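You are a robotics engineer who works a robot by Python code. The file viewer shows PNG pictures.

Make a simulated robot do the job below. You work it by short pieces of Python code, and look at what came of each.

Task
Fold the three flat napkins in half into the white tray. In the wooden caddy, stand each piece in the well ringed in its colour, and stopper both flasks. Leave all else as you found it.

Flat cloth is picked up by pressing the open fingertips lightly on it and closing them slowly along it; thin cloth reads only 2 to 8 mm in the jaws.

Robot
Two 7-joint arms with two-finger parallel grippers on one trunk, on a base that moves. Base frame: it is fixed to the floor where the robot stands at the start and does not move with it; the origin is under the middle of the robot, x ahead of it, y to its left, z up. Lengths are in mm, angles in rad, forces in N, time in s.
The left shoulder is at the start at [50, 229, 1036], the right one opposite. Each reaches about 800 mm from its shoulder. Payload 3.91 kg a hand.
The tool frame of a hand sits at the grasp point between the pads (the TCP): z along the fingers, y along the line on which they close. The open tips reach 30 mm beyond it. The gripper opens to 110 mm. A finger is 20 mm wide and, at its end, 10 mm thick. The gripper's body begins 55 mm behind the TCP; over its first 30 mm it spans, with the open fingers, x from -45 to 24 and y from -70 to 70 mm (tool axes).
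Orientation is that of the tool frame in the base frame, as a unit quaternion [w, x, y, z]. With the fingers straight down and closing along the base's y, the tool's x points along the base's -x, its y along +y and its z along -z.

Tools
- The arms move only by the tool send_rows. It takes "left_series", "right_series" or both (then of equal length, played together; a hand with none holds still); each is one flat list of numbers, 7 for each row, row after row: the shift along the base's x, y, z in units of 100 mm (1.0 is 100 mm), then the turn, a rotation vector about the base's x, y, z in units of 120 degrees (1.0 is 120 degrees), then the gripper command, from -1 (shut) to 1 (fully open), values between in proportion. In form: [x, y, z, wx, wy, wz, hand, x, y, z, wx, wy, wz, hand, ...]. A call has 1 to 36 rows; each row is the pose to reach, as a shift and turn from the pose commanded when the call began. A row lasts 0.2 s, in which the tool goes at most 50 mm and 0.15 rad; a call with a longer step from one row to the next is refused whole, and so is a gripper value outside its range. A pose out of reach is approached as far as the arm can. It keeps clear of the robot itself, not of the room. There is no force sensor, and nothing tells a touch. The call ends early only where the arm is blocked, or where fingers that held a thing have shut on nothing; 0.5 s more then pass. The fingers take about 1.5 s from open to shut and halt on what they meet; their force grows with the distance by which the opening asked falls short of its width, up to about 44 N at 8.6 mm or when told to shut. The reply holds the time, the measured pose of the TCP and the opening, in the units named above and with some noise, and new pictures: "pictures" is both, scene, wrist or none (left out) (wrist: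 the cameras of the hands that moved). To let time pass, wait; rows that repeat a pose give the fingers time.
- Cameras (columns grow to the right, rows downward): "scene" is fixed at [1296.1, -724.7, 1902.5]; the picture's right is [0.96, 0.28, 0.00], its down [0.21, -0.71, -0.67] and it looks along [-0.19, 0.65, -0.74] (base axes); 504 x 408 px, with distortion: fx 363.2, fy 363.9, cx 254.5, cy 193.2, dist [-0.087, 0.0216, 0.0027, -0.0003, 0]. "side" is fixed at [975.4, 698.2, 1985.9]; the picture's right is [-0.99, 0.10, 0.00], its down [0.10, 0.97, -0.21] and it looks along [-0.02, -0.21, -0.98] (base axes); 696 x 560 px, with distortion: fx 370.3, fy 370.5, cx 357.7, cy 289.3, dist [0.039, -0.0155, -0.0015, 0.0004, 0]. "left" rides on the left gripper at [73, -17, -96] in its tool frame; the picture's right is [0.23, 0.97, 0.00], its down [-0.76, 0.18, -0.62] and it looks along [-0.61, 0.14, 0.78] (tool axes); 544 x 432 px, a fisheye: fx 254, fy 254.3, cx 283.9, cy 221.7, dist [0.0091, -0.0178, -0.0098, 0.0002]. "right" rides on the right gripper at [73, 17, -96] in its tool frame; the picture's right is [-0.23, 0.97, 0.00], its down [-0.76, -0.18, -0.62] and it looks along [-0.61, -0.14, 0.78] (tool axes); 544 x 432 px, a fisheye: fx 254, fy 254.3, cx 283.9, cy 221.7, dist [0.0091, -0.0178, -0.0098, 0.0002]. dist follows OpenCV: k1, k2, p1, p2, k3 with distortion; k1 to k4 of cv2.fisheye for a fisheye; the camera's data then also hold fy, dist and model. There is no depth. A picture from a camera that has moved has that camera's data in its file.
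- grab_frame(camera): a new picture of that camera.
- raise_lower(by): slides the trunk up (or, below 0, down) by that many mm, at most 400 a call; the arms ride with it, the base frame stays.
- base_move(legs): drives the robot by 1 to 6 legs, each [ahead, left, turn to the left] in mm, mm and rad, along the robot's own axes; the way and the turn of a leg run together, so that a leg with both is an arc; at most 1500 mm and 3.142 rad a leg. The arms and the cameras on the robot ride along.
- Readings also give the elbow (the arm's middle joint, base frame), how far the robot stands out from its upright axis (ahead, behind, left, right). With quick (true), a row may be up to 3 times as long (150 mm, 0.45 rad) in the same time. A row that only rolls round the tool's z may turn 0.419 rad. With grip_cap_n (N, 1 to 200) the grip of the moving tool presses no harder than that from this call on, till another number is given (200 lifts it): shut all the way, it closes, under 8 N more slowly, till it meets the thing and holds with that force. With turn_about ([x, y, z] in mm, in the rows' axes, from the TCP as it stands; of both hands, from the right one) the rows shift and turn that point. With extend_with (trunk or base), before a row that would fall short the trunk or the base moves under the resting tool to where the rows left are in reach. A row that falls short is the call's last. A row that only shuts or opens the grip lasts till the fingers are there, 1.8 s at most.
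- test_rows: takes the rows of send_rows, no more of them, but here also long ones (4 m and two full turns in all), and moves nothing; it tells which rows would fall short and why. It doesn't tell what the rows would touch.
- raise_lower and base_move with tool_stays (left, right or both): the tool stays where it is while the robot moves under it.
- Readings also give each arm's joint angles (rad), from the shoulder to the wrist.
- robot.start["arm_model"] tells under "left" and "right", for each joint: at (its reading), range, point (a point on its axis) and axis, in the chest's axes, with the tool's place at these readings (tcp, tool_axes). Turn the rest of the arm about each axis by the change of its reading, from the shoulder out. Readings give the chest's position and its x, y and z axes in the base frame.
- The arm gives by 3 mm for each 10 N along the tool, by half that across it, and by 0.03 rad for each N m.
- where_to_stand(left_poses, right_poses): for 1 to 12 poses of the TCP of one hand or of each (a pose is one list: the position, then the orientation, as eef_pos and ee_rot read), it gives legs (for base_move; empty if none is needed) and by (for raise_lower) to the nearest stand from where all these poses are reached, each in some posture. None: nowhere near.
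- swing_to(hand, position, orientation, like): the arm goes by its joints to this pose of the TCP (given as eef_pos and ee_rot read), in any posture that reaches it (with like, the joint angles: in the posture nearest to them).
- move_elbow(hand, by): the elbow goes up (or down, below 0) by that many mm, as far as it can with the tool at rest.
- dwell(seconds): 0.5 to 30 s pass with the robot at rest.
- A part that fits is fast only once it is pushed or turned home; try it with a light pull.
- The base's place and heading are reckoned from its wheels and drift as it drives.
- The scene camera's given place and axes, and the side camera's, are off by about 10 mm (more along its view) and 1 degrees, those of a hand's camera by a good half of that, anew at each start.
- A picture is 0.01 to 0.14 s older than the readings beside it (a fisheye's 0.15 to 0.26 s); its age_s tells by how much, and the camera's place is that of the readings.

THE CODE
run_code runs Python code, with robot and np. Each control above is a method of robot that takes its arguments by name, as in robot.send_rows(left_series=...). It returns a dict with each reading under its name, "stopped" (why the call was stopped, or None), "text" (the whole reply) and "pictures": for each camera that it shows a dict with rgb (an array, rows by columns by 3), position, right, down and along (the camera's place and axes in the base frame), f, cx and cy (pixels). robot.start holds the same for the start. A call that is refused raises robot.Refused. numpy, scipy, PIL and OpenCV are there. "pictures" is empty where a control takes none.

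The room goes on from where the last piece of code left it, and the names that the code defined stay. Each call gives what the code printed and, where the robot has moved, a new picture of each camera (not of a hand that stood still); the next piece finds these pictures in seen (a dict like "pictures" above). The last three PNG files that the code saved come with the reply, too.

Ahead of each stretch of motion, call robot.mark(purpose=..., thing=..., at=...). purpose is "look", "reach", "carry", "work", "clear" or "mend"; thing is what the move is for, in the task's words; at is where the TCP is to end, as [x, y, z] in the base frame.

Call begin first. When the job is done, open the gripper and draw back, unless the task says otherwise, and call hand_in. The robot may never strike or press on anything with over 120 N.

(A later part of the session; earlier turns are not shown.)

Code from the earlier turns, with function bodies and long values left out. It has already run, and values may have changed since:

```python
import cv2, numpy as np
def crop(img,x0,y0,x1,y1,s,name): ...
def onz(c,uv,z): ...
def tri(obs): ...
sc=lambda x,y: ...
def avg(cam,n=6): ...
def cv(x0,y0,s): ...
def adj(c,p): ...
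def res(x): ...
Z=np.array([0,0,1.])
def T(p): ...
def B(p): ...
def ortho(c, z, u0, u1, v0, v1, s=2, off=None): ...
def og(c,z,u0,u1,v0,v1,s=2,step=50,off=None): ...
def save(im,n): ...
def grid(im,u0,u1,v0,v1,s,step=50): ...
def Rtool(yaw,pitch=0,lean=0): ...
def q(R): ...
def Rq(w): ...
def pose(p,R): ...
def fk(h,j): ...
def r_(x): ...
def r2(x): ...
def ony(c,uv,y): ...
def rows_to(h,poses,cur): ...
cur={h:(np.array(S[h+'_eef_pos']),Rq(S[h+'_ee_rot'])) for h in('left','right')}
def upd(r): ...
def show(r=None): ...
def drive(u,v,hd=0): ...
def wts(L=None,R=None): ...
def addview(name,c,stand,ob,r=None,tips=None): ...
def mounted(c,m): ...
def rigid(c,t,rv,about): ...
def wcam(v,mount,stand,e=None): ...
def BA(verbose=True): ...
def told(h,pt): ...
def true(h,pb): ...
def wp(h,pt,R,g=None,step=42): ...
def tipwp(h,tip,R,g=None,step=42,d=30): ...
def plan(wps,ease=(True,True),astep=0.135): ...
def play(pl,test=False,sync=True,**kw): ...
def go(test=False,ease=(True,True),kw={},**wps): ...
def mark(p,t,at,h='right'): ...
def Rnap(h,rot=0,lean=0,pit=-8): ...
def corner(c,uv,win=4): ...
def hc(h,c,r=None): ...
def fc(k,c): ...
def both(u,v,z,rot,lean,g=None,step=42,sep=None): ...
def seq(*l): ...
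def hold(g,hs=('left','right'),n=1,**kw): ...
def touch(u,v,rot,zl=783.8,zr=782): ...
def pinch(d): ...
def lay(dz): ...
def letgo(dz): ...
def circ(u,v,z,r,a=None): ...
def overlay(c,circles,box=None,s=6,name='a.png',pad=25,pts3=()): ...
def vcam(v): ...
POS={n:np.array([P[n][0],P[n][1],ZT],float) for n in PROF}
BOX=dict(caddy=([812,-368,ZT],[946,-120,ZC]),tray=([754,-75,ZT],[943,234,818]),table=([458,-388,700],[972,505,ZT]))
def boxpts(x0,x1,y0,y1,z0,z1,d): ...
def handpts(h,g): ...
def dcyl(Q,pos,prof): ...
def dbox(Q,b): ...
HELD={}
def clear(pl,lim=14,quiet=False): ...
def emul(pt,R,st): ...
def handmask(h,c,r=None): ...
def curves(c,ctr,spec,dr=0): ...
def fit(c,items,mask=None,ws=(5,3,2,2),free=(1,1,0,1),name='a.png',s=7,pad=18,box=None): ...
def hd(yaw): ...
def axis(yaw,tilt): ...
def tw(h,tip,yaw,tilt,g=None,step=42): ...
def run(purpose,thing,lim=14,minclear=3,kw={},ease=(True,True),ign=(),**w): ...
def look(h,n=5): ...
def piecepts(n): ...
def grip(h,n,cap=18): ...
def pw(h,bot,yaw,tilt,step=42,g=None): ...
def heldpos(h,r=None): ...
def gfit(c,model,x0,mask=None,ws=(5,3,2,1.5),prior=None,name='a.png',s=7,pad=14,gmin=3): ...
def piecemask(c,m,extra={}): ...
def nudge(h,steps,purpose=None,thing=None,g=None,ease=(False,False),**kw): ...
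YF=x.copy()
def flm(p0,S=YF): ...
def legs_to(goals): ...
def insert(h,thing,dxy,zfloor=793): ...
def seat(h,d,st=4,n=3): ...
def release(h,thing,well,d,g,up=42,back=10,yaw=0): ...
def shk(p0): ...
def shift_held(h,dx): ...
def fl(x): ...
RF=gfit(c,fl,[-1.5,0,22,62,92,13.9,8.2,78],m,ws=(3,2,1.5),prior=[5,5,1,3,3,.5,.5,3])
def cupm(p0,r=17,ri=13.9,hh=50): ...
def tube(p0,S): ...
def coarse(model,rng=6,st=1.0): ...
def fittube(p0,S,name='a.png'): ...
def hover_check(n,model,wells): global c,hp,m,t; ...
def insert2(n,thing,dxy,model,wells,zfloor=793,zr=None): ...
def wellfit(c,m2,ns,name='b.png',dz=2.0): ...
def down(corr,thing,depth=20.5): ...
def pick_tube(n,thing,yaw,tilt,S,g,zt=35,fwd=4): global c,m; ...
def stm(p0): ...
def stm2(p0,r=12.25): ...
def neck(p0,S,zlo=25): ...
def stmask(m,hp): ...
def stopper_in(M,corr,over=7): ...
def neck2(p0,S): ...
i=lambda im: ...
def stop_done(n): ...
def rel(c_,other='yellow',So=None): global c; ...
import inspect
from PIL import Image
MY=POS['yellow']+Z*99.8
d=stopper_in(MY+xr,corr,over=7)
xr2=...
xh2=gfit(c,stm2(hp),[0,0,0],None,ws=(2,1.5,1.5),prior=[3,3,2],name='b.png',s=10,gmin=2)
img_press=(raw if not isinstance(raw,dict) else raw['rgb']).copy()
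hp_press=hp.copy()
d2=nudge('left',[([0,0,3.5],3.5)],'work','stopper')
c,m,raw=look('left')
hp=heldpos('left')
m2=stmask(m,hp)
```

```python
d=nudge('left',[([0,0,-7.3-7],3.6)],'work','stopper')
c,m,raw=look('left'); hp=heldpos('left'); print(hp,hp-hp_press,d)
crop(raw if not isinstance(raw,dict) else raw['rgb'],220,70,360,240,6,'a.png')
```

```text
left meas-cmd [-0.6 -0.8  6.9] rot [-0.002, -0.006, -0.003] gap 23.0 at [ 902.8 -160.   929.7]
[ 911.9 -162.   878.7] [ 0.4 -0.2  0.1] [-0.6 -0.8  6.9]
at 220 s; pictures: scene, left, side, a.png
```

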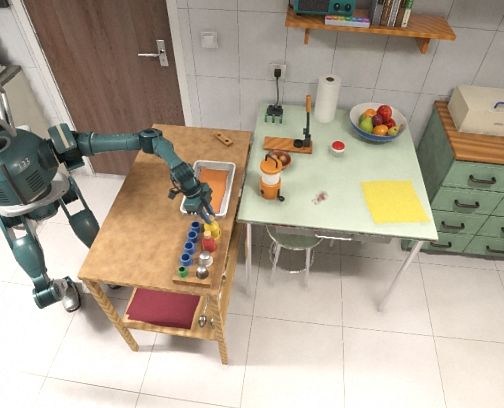

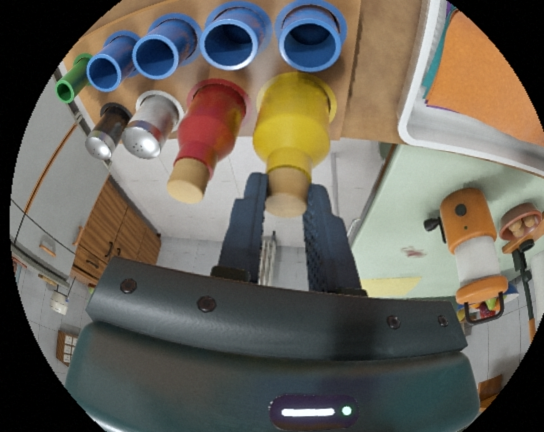

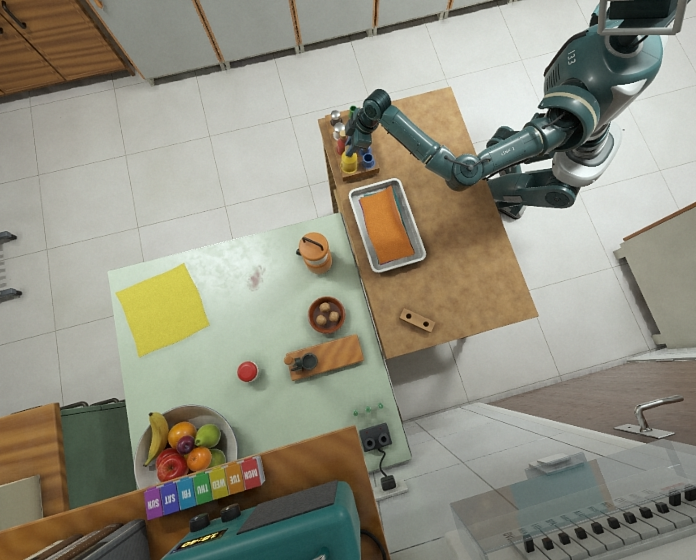

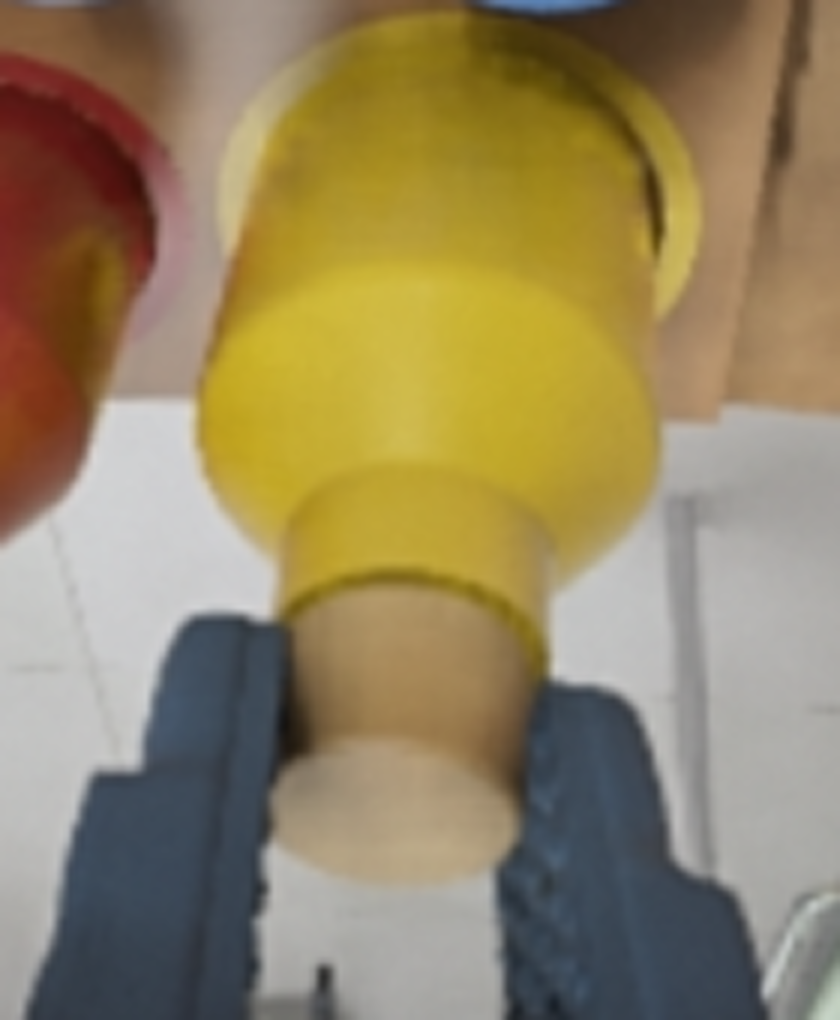

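```python
h='left'; p0,R=cur[h]; p1=p0+B([0,0,max(d[2],0)])
pe=p1+B(Z*55-hd(-12)*205+np.array([0,40,0]))
way=[(p1,R,0),(p1,R,42),(p1+B(Z*9),R,42),(p1+B(Z*27-hd(-12)*6),R,42),(p1+B(Z*42-hd(-12)*28),R,46)]
pa=way[-1][0]
for f,g in zip((0.2,0.45,0.68,0.87,0.97,1.0),(56,68,80,90,96,100)): way.append((pa+(pe-pa)*f,R,g))
HELD.pop(h); POS.pop('st2'); stop_done('yellow')
print(clear({h:way})); print(true(h,pe))
assert play({h:way},test=True)
robot.mark(purpose='clear',thing='stopper',at=[float(a) for a in pe])
r=play({h:way}); show()
```

```text
close: {('left', 'fing', 'yellow'): (-8.8, 1)}
{('left', 'fing', 'yellow'): (-8.8, 1)}
[704.2 -73.4 984.7]
11 rows: every row is in reach
left meas-cmd [-0.5 -0.5  0.3] rot [-0.003, -0.002, -0.005] gap 99.8 at [703.7 -73.9 985. ]
t 222.4 stopped None base [149.3, -82.3, -0.669] chest [151.2, -79.9, 1037.1]
left T [705.8 -67.8 985. ] gap 99.8 z [0.368, -0.083, -0.926] y [0.213, 0.977, -0.003] j [1.553, 1.62, -1.101, 2.142, -1.679, 1.782, -2.054] elb [ 571.6  218.2 1046. ]
right T [ 165.7 -547.5  979.6] gap 48.5 z [0.002, -0.001, -1.0] y [0.804, 0.595, 0.001] j [2.098, 1.176, -1.696, 2.131, -1.206, 1.766, -2.066] elb [-127.2 -569.9 1104.1]
at 222 s; pictures: scene, left, side
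```

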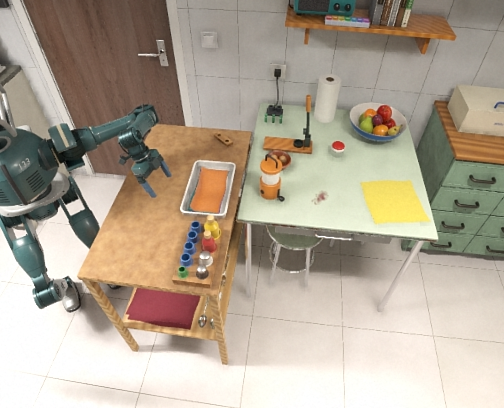

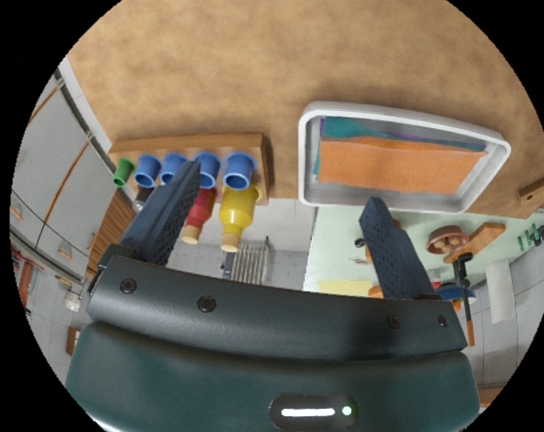

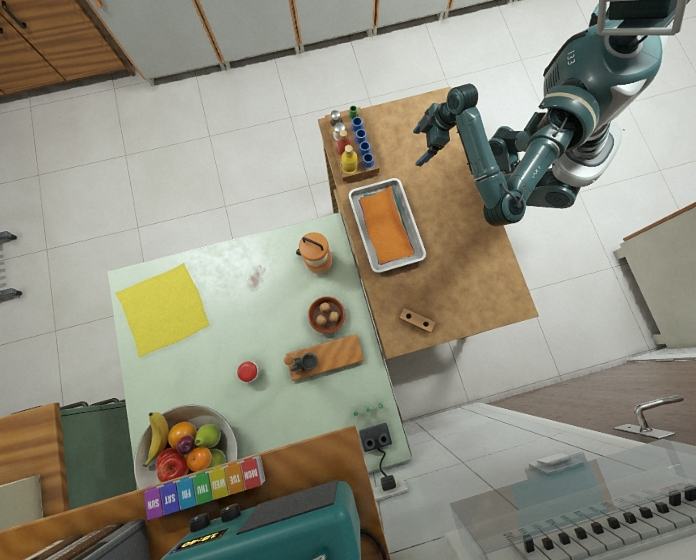

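```python
def im(a): return a['rgb'] if isinstance(a,dict) else a
L=im(avg('left',6)); S=im(avg('side',6)); C=im(avg('scene',6))
def up(a,x0,y0,x1,y1,s,flip=False):
    a=np.clip(np.asarray(a)[y0:y1,x0:x1],0,255).astype(np.uint8)
    if flip: a=a[::-1,::-1]
    return Image.fromarray(a).resize(((x1-x0)*s,(y1-y0)*s),Image.LANCZOS)
up(L,280,85,530,230,5,True).save('a.png'); up(L,90,115,300,270,5,True).save('b.png')
A=up(S,305,95,445,345,4); Bc=up(C,150,120,260,295,5); W=Image.new('RGB',(A.width+Bc.width,max(A.height,Bc.height))); W.paste(A,(0,0)); W.paste(Bc,(A.width,0)); W.save('c.png')
```

```text
at 222 s; pictures: a.png, b.png, c.png
```

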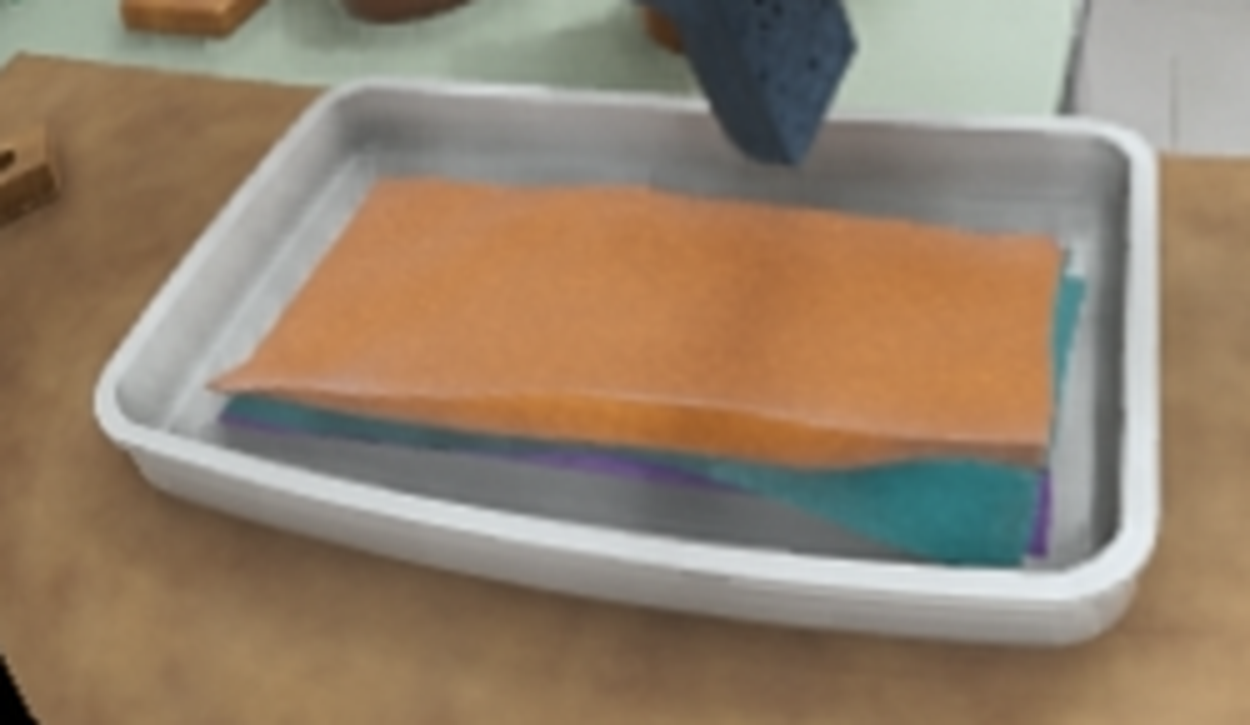

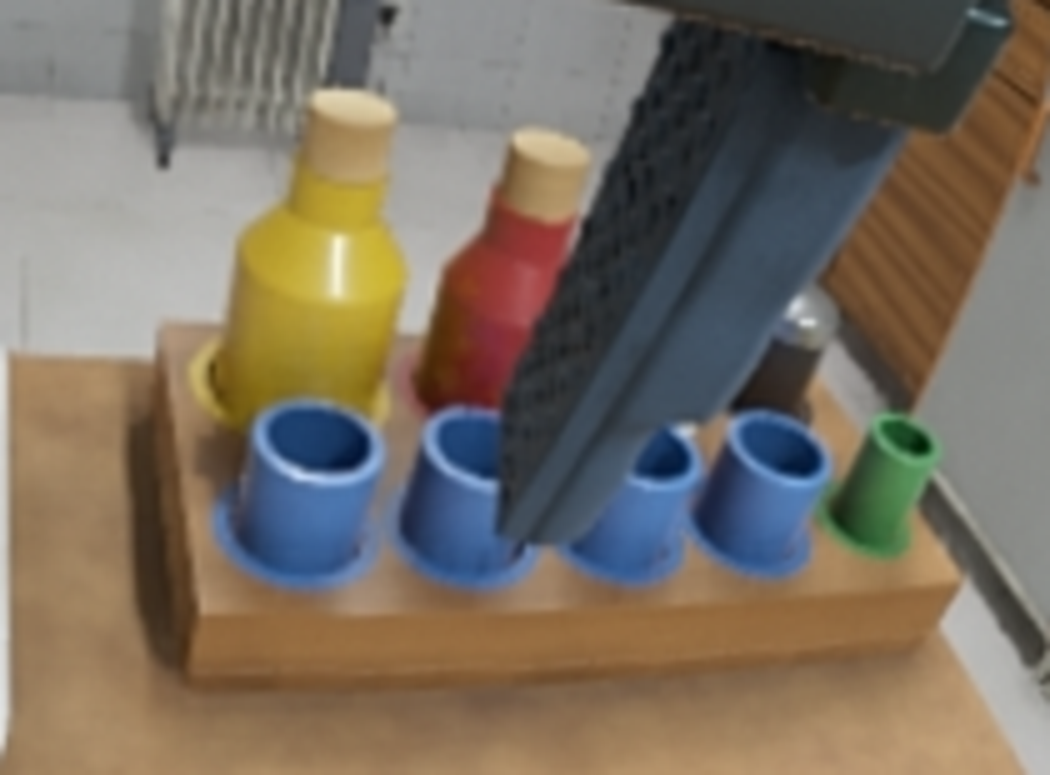

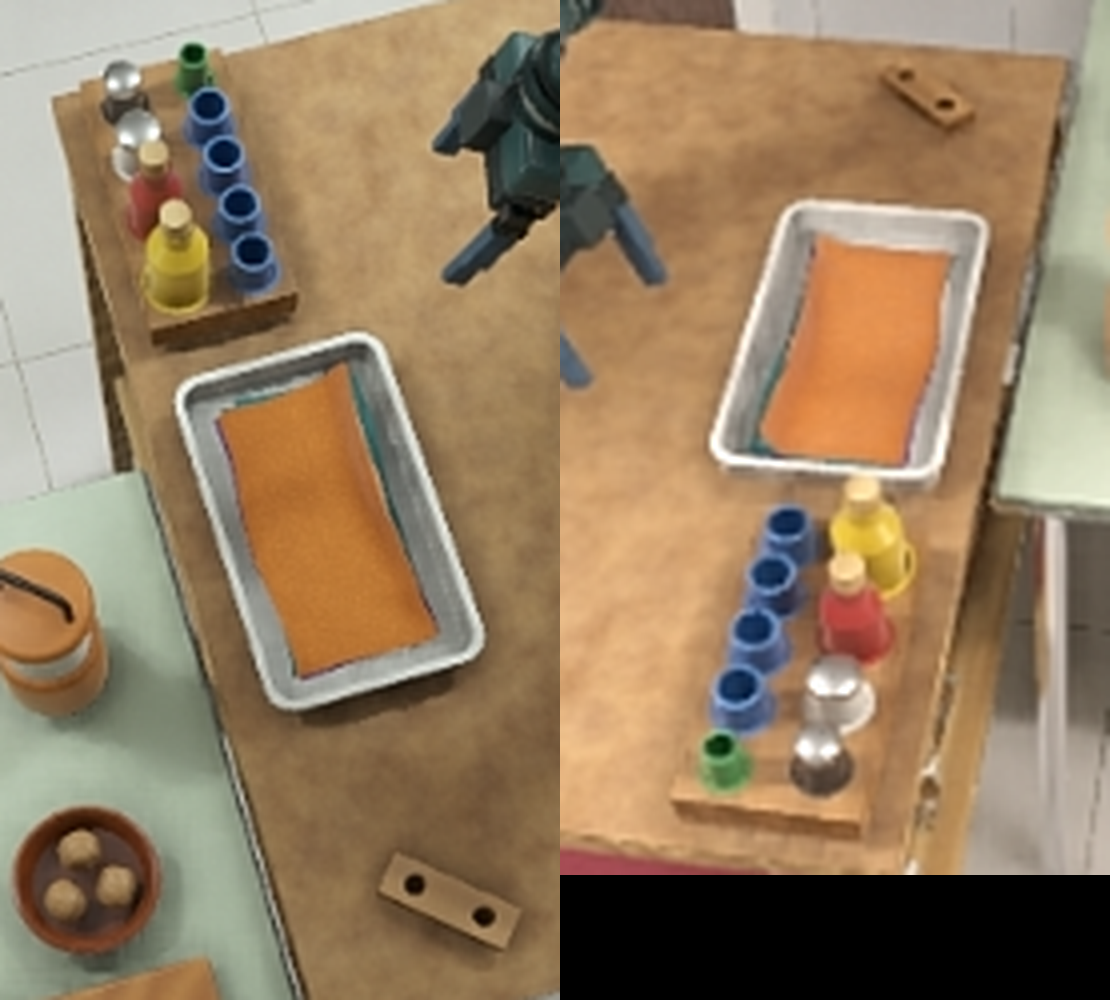

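```python
cL=hc('left',avg('left',6)); cS=fc('side',avg('side',6)); cC=fc('scene',avg('scene',6))
def Lp(x,y): return (530-x/5-.5,230-y/5-.5)
def Sp(x,y): return (305+x/4-.5,95+y/4-.5)
def Cp(x,y): return (150+(x-560)/5-.5,120+y/5-.5)
pts={'near right':(Lp(1047,442),Sp(347,365),Cp(760,428)),'near left':(Lp(208,386),Sp(438,636),Cp(817,236)),'far left':(Lp(380,180),Sp(299,675),Cp(949,256)),'far right':(Lp(1062,240),Sp(219,413),None)}
for k,(a,b,c_) in pts.items():
    try:
        o=tri([(cL,a),(cS,b)]); print(k,o)
    except Exception as e: print(k,e)
```

```text
near right (array([792.2,  84.8, 818.4]), [3.0, 3.0])
near left (array([742.8, 327.9, 799. ]), [1.3, 1.3])
far left (array([858.9, 347.7, 788.8]), [0.5, 0.5])
far right (array([901.9, 105.9, 789.4]), [0.2, 0.2])
at 222 s; pictures: none, as the robot has not moved
```

```python
for k,(a,b,c_) in pts.items():
    print(k,T(tri([(cL,a),(cS,b)])[0]), T(tri([(cL,a),(cC,c_)])[0]) if c_ else None, tri([(cL,a),(cC,c_),(cS,b)])[1] if c_ else None)
print('left cam',T(cL['position']))
L=avg('left',16)['rgb']; S=avg('side',16)['rgb']; C=avg('scene',16)['rgb']
def gam(I,g=0.75): return Image.fromarray((255*(np.asarray(I)/255.)**g).astype(np.uint8))
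gam(up(L,300,100,420,200,10,True)).save('a.png')
gam(up(img_press,390,0,520,140,7,True)).save('b.png')
A=gam(up(S,350,172,420,240,9)); Bc=gam(up(C,178,158,240,220,10)); W=Image.new('RGB',(A.width+Bc.width,max(A.height,Bc.height))); W.paste(A,(0,0)); W.paste(Bc,(A.width,0)); W.save('c.png')
```

```text
near right [795.4 -46.4 818.4] [795.8 -47.9 821.9] [3.4, 1.2, 2.8]
near left [786.5 201.5 799. ] [784.1 195.5 803.2] [2.2, 2.5, 1.8]
far left [904.3 201.9 788.8] [902.2 200.  789.6] [0.9, 1.6, 1.3]
far right [907.1 -43.6 789.4] None None
left cam [ 599.1  -67.3 1044.1]
at 222 s; pictures: a.png, b.png, c.png
```

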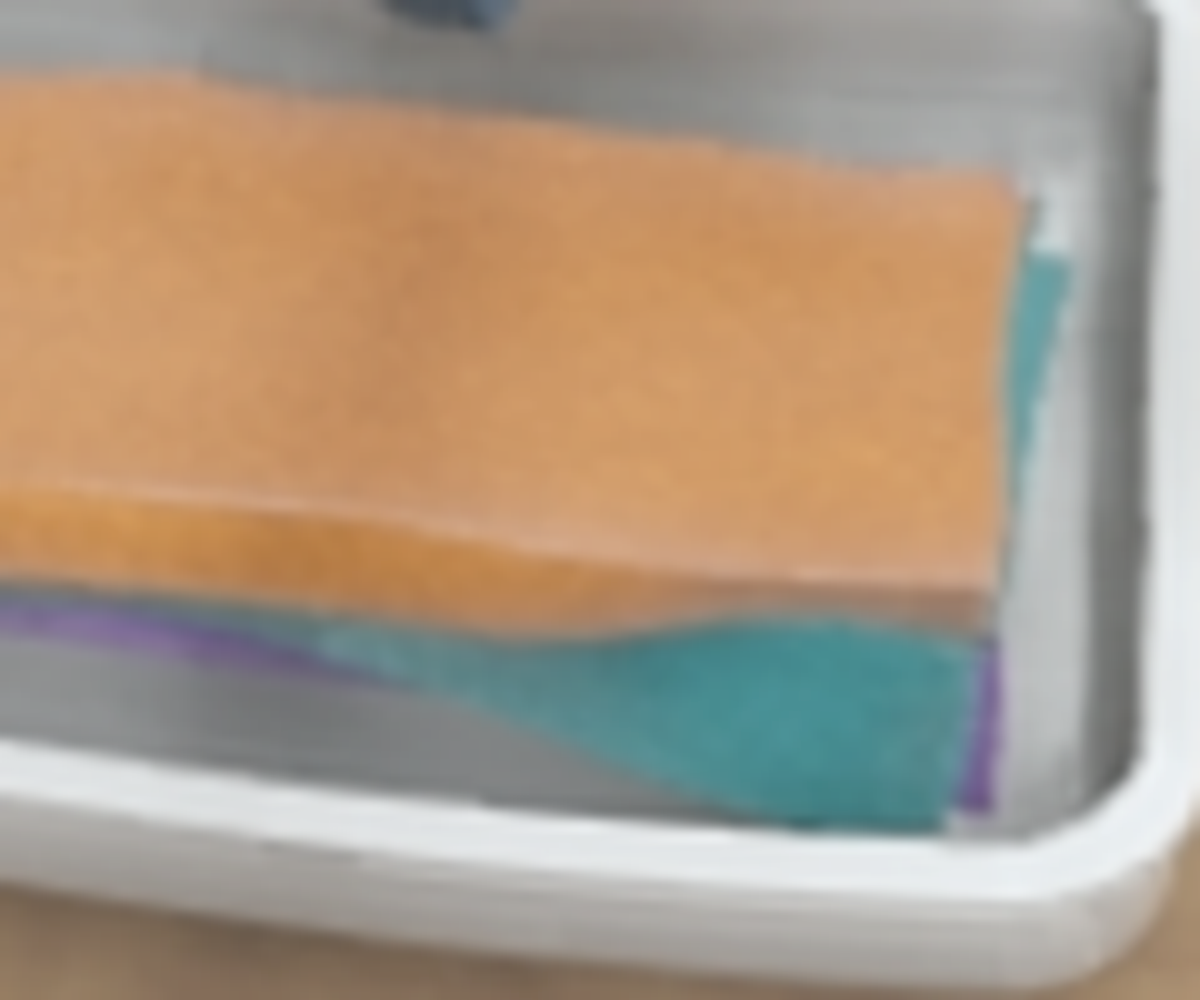

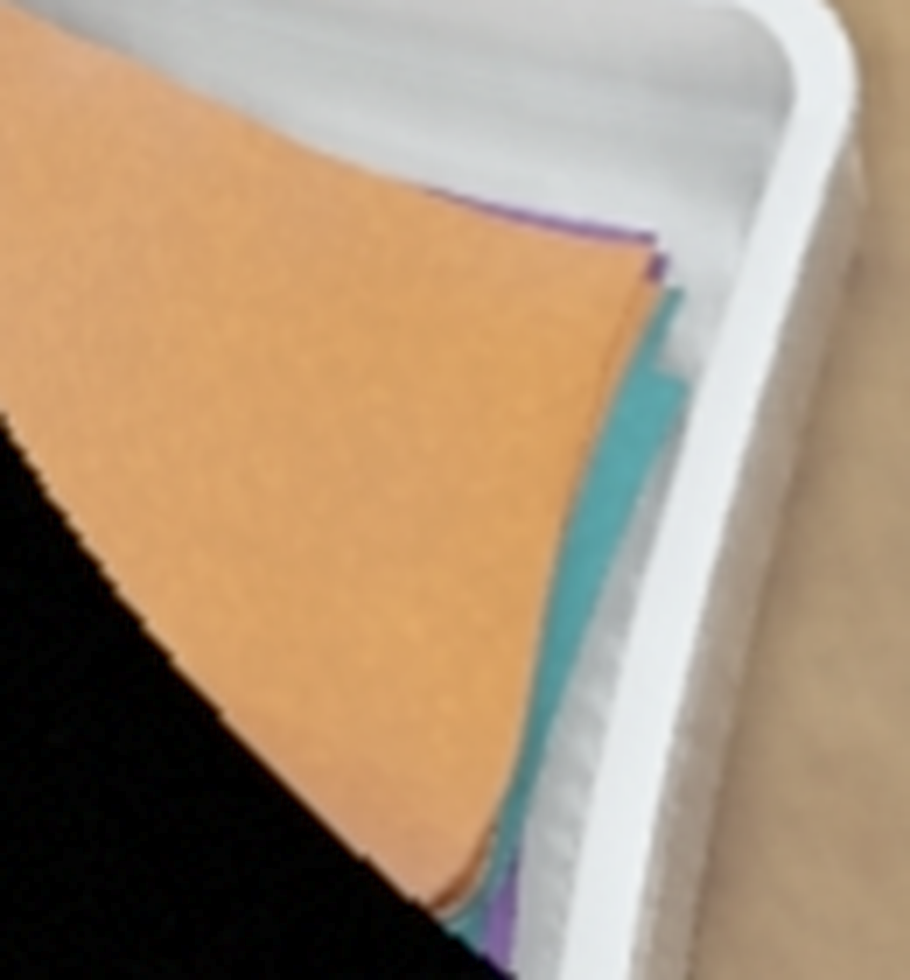

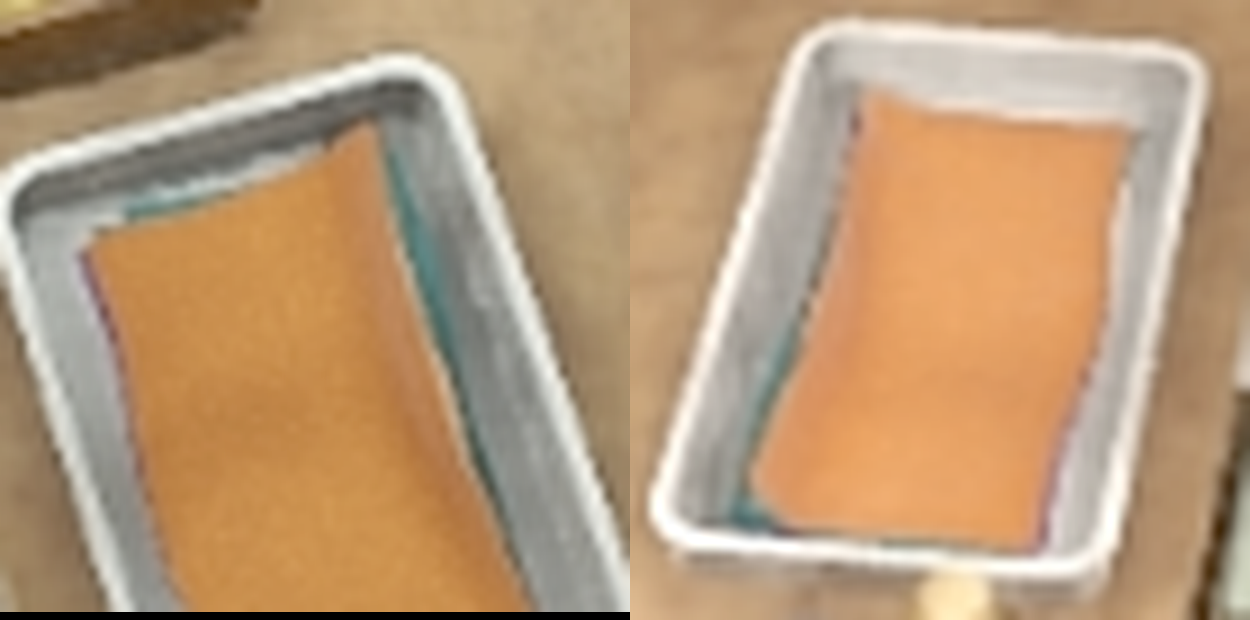

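```python
import cv2
for k,now,nm in (('side',S,'a.png'),('scene',C,'b.png')):
    s0=np.asarray(robot.start['pictures'][k]['rgb']); 
    a=cv2.GaussianBlur(s0.astype(np.float32),(0,0),1); b=cv2.GaussianBlur(now.astype(np.float32),(0,0),1)
    b*=np.median(a.reshape(-1,3),0)/np.median(b.reshape(-1,3),0)
    D=np.clip(np.abs(a-b).max(2)*3,0,255).astype(np.uint8)
    Image.fromarray(np.hstack([s0,now,np.dstack([D]*3)])).save(nm)
print('rim', T(tri([(cL,Lp(100,410)),(cS,Sp(481,645))])[0]))
```

```text
rim [757.2 222.  811.3]
at 222 s; pictures: b.png
```

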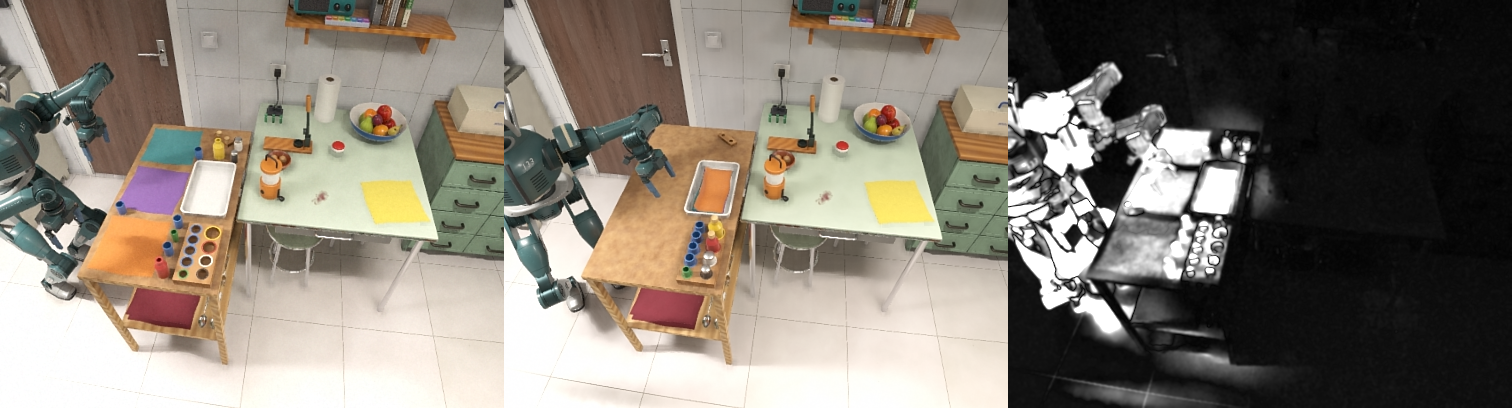

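```python
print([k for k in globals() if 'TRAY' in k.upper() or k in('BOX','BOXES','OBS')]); 
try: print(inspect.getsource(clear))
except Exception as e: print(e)
A=gam(up(S,345,175,435,275,10)); A.save('a.png'); gam(up(L,300,105,500,200,7,True)).save('b.png')
```

```text
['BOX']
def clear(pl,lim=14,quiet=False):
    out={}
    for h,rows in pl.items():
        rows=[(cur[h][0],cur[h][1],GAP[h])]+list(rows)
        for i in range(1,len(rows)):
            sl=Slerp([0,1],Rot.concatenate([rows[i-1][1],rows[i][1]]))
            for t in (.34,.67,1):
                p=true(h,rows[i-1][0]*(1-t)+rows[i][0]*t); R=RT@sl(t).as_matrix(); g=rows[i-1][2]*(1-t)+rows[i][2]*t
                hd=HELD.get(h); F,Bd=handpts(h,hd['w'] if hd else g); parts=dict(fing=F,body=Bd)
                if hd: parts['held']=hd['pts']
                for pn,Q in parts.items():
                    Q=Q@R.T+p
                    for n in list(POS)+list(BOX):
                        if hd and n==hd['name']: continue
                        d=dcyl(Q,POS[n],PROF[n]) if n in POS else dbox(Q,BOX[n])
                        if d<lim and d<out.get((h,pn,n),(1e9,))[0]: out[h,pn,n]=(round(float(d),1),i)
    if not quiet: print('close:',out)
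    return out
at 222 s; pictures: a.png, b.png
```

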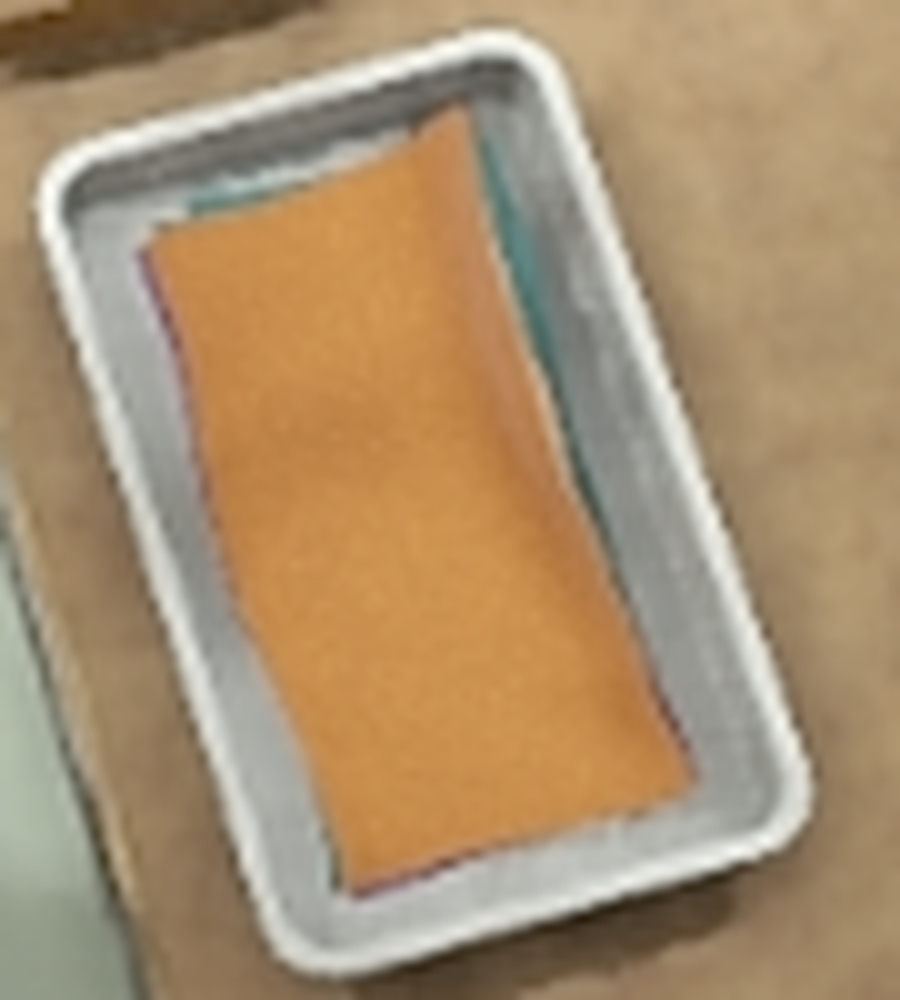

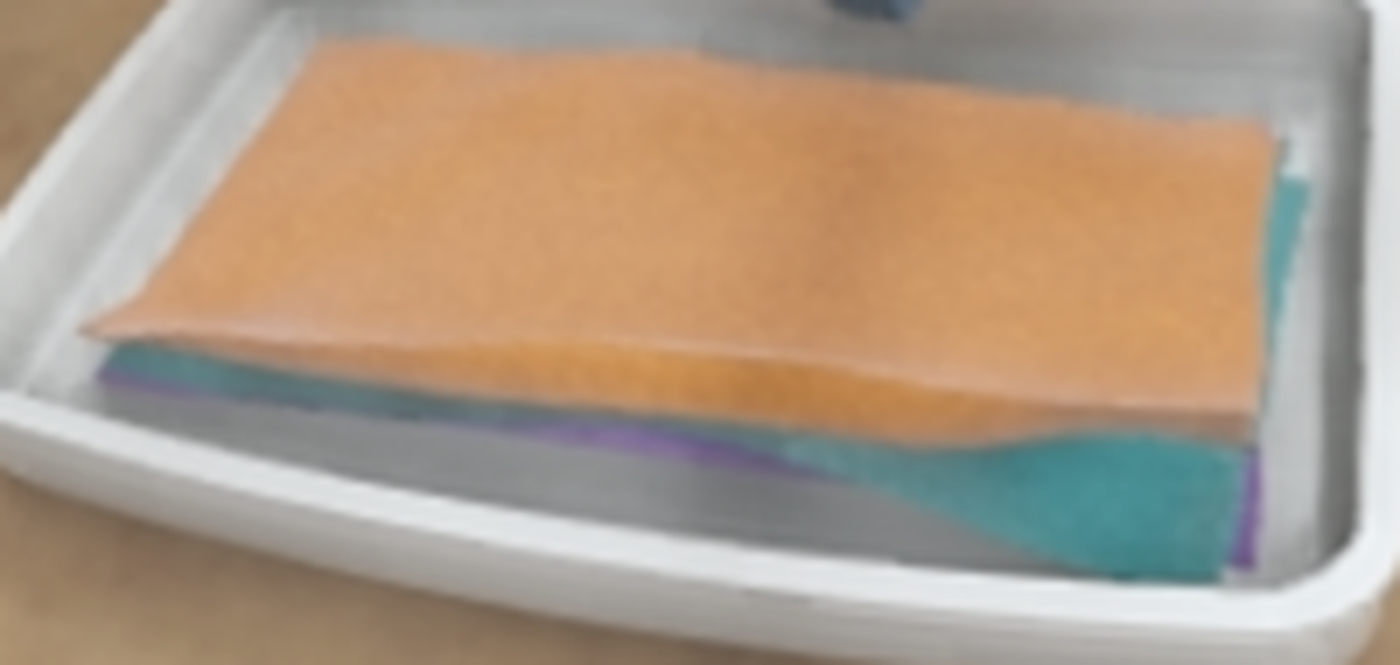

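```python
print(BOX)
Lc=np.array([(80,332),(220,338),(380,345),(520,340),(660,343),(800,358),(900,383),(1020,400),(1130,408),(1255,410)],float); Lc=np.c_[500-Lc[:,0]/7-.5,200-Lc[:,1]/7-.5]
Sc=np.array([(464,103),(480,190),(505,275),(535,370),(560,450),(585,520),(625,610),(660,700),(697,785)],float); Sc=np.c_[345+Sc[:,0]/10-.5,175+Sc[:,1]/10-.5]
t=np.linspace(0,len(Sc)-1,300); Sd=np.c_[np.interp(t,range(len(Sc)),Sc[:,0]),np.interp(t,range(len(Sc)),Sc[:,1])]
for a in Lc:
    o=[tri([(cL,a),(cS,b)]) for b in Sd]; j=int(np.argmin([e[1][0] for e in o])); print(T(o[j][0]),o[j][1][0])
print('teal edge')
Lc=np.array([(500,425),(780,455),(900,490),(1000,540),(1100,575),(1220,582)],float); Lc=np.c_[500-Lc[:,0]/7-.5,200-Lc[:,1]/7-.5]
for a in Lc: print(T(onz(cL,a,788)[0]))
for a in [(1220,582),(1240,450),(1255,565),(1100,432)]: print(a,[T(onz(cL,(500-a[0]/7-.5,200-a[1]/7-.5),z)[0]).tolist() for z in (787,800,812)])
```

```text
{'caddy': ([814, -372, 782], [948, -123, 815.0]), 'tray': ([754, -75, 782], [943, 234, 818]), 'table': ([458, -388, 700], [972, 505, 782])}
[785.2 198.  801.4] 0.0
[789.9 158.  805.5] 0.0
[794.1 118.5 808.7] 0.0
[797.5  87.  813.6] 0.1
[798.6  57.6 817.5] 0.1
[798.8  30.7 818.4] 0.0
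[798.1  12.7 815.8] 0.1
[797.6  -8.7 815.5] 0.1
[796.5 -27.8 817.2] 0.0
[795.2 -47.8 819.6] 1.3
teal edge
[797.   99.3 788. ]
[800.9  40.9 788. ]
[796.4  16.4 788. ]
[787.7  -3.9 788. ]
[782.3 -22.7 788. ]
[783.  -43.5 788. ]
(1220, 582) [[783.7285164877719, -43.411110709263816, 787.0], [774.3946915412498, -44.61913815209706, 800.0], [765.7788531290756, -45.734240407020025, 812.0]]
(1240, 450) [[814.5238984172664, -44.26682915302212, 787.0], [803.6331502472331, -45.43159400794772, 800.0], [793.5801519364329, -46.50676156634057, 812.0]]
(1255, 565) [[788.0307130995517, -49.16391929976758, 787.0], [778.4793818453526, -50.08110179333285, 800.0], [769.6627683799378, -50.92773178739307, 812.0]]
(1100, 432) [[816.1367757951019, -17.783674007608013, 787.0], [805.1644853259024, -20.28734868258885, 800.0], [795.0362172004875, -22.598432997955758, 812.0]]
at 222 s; pictures: none, as the robot has not moved
```

Request:
hand_in()

```text
Handed in.
```

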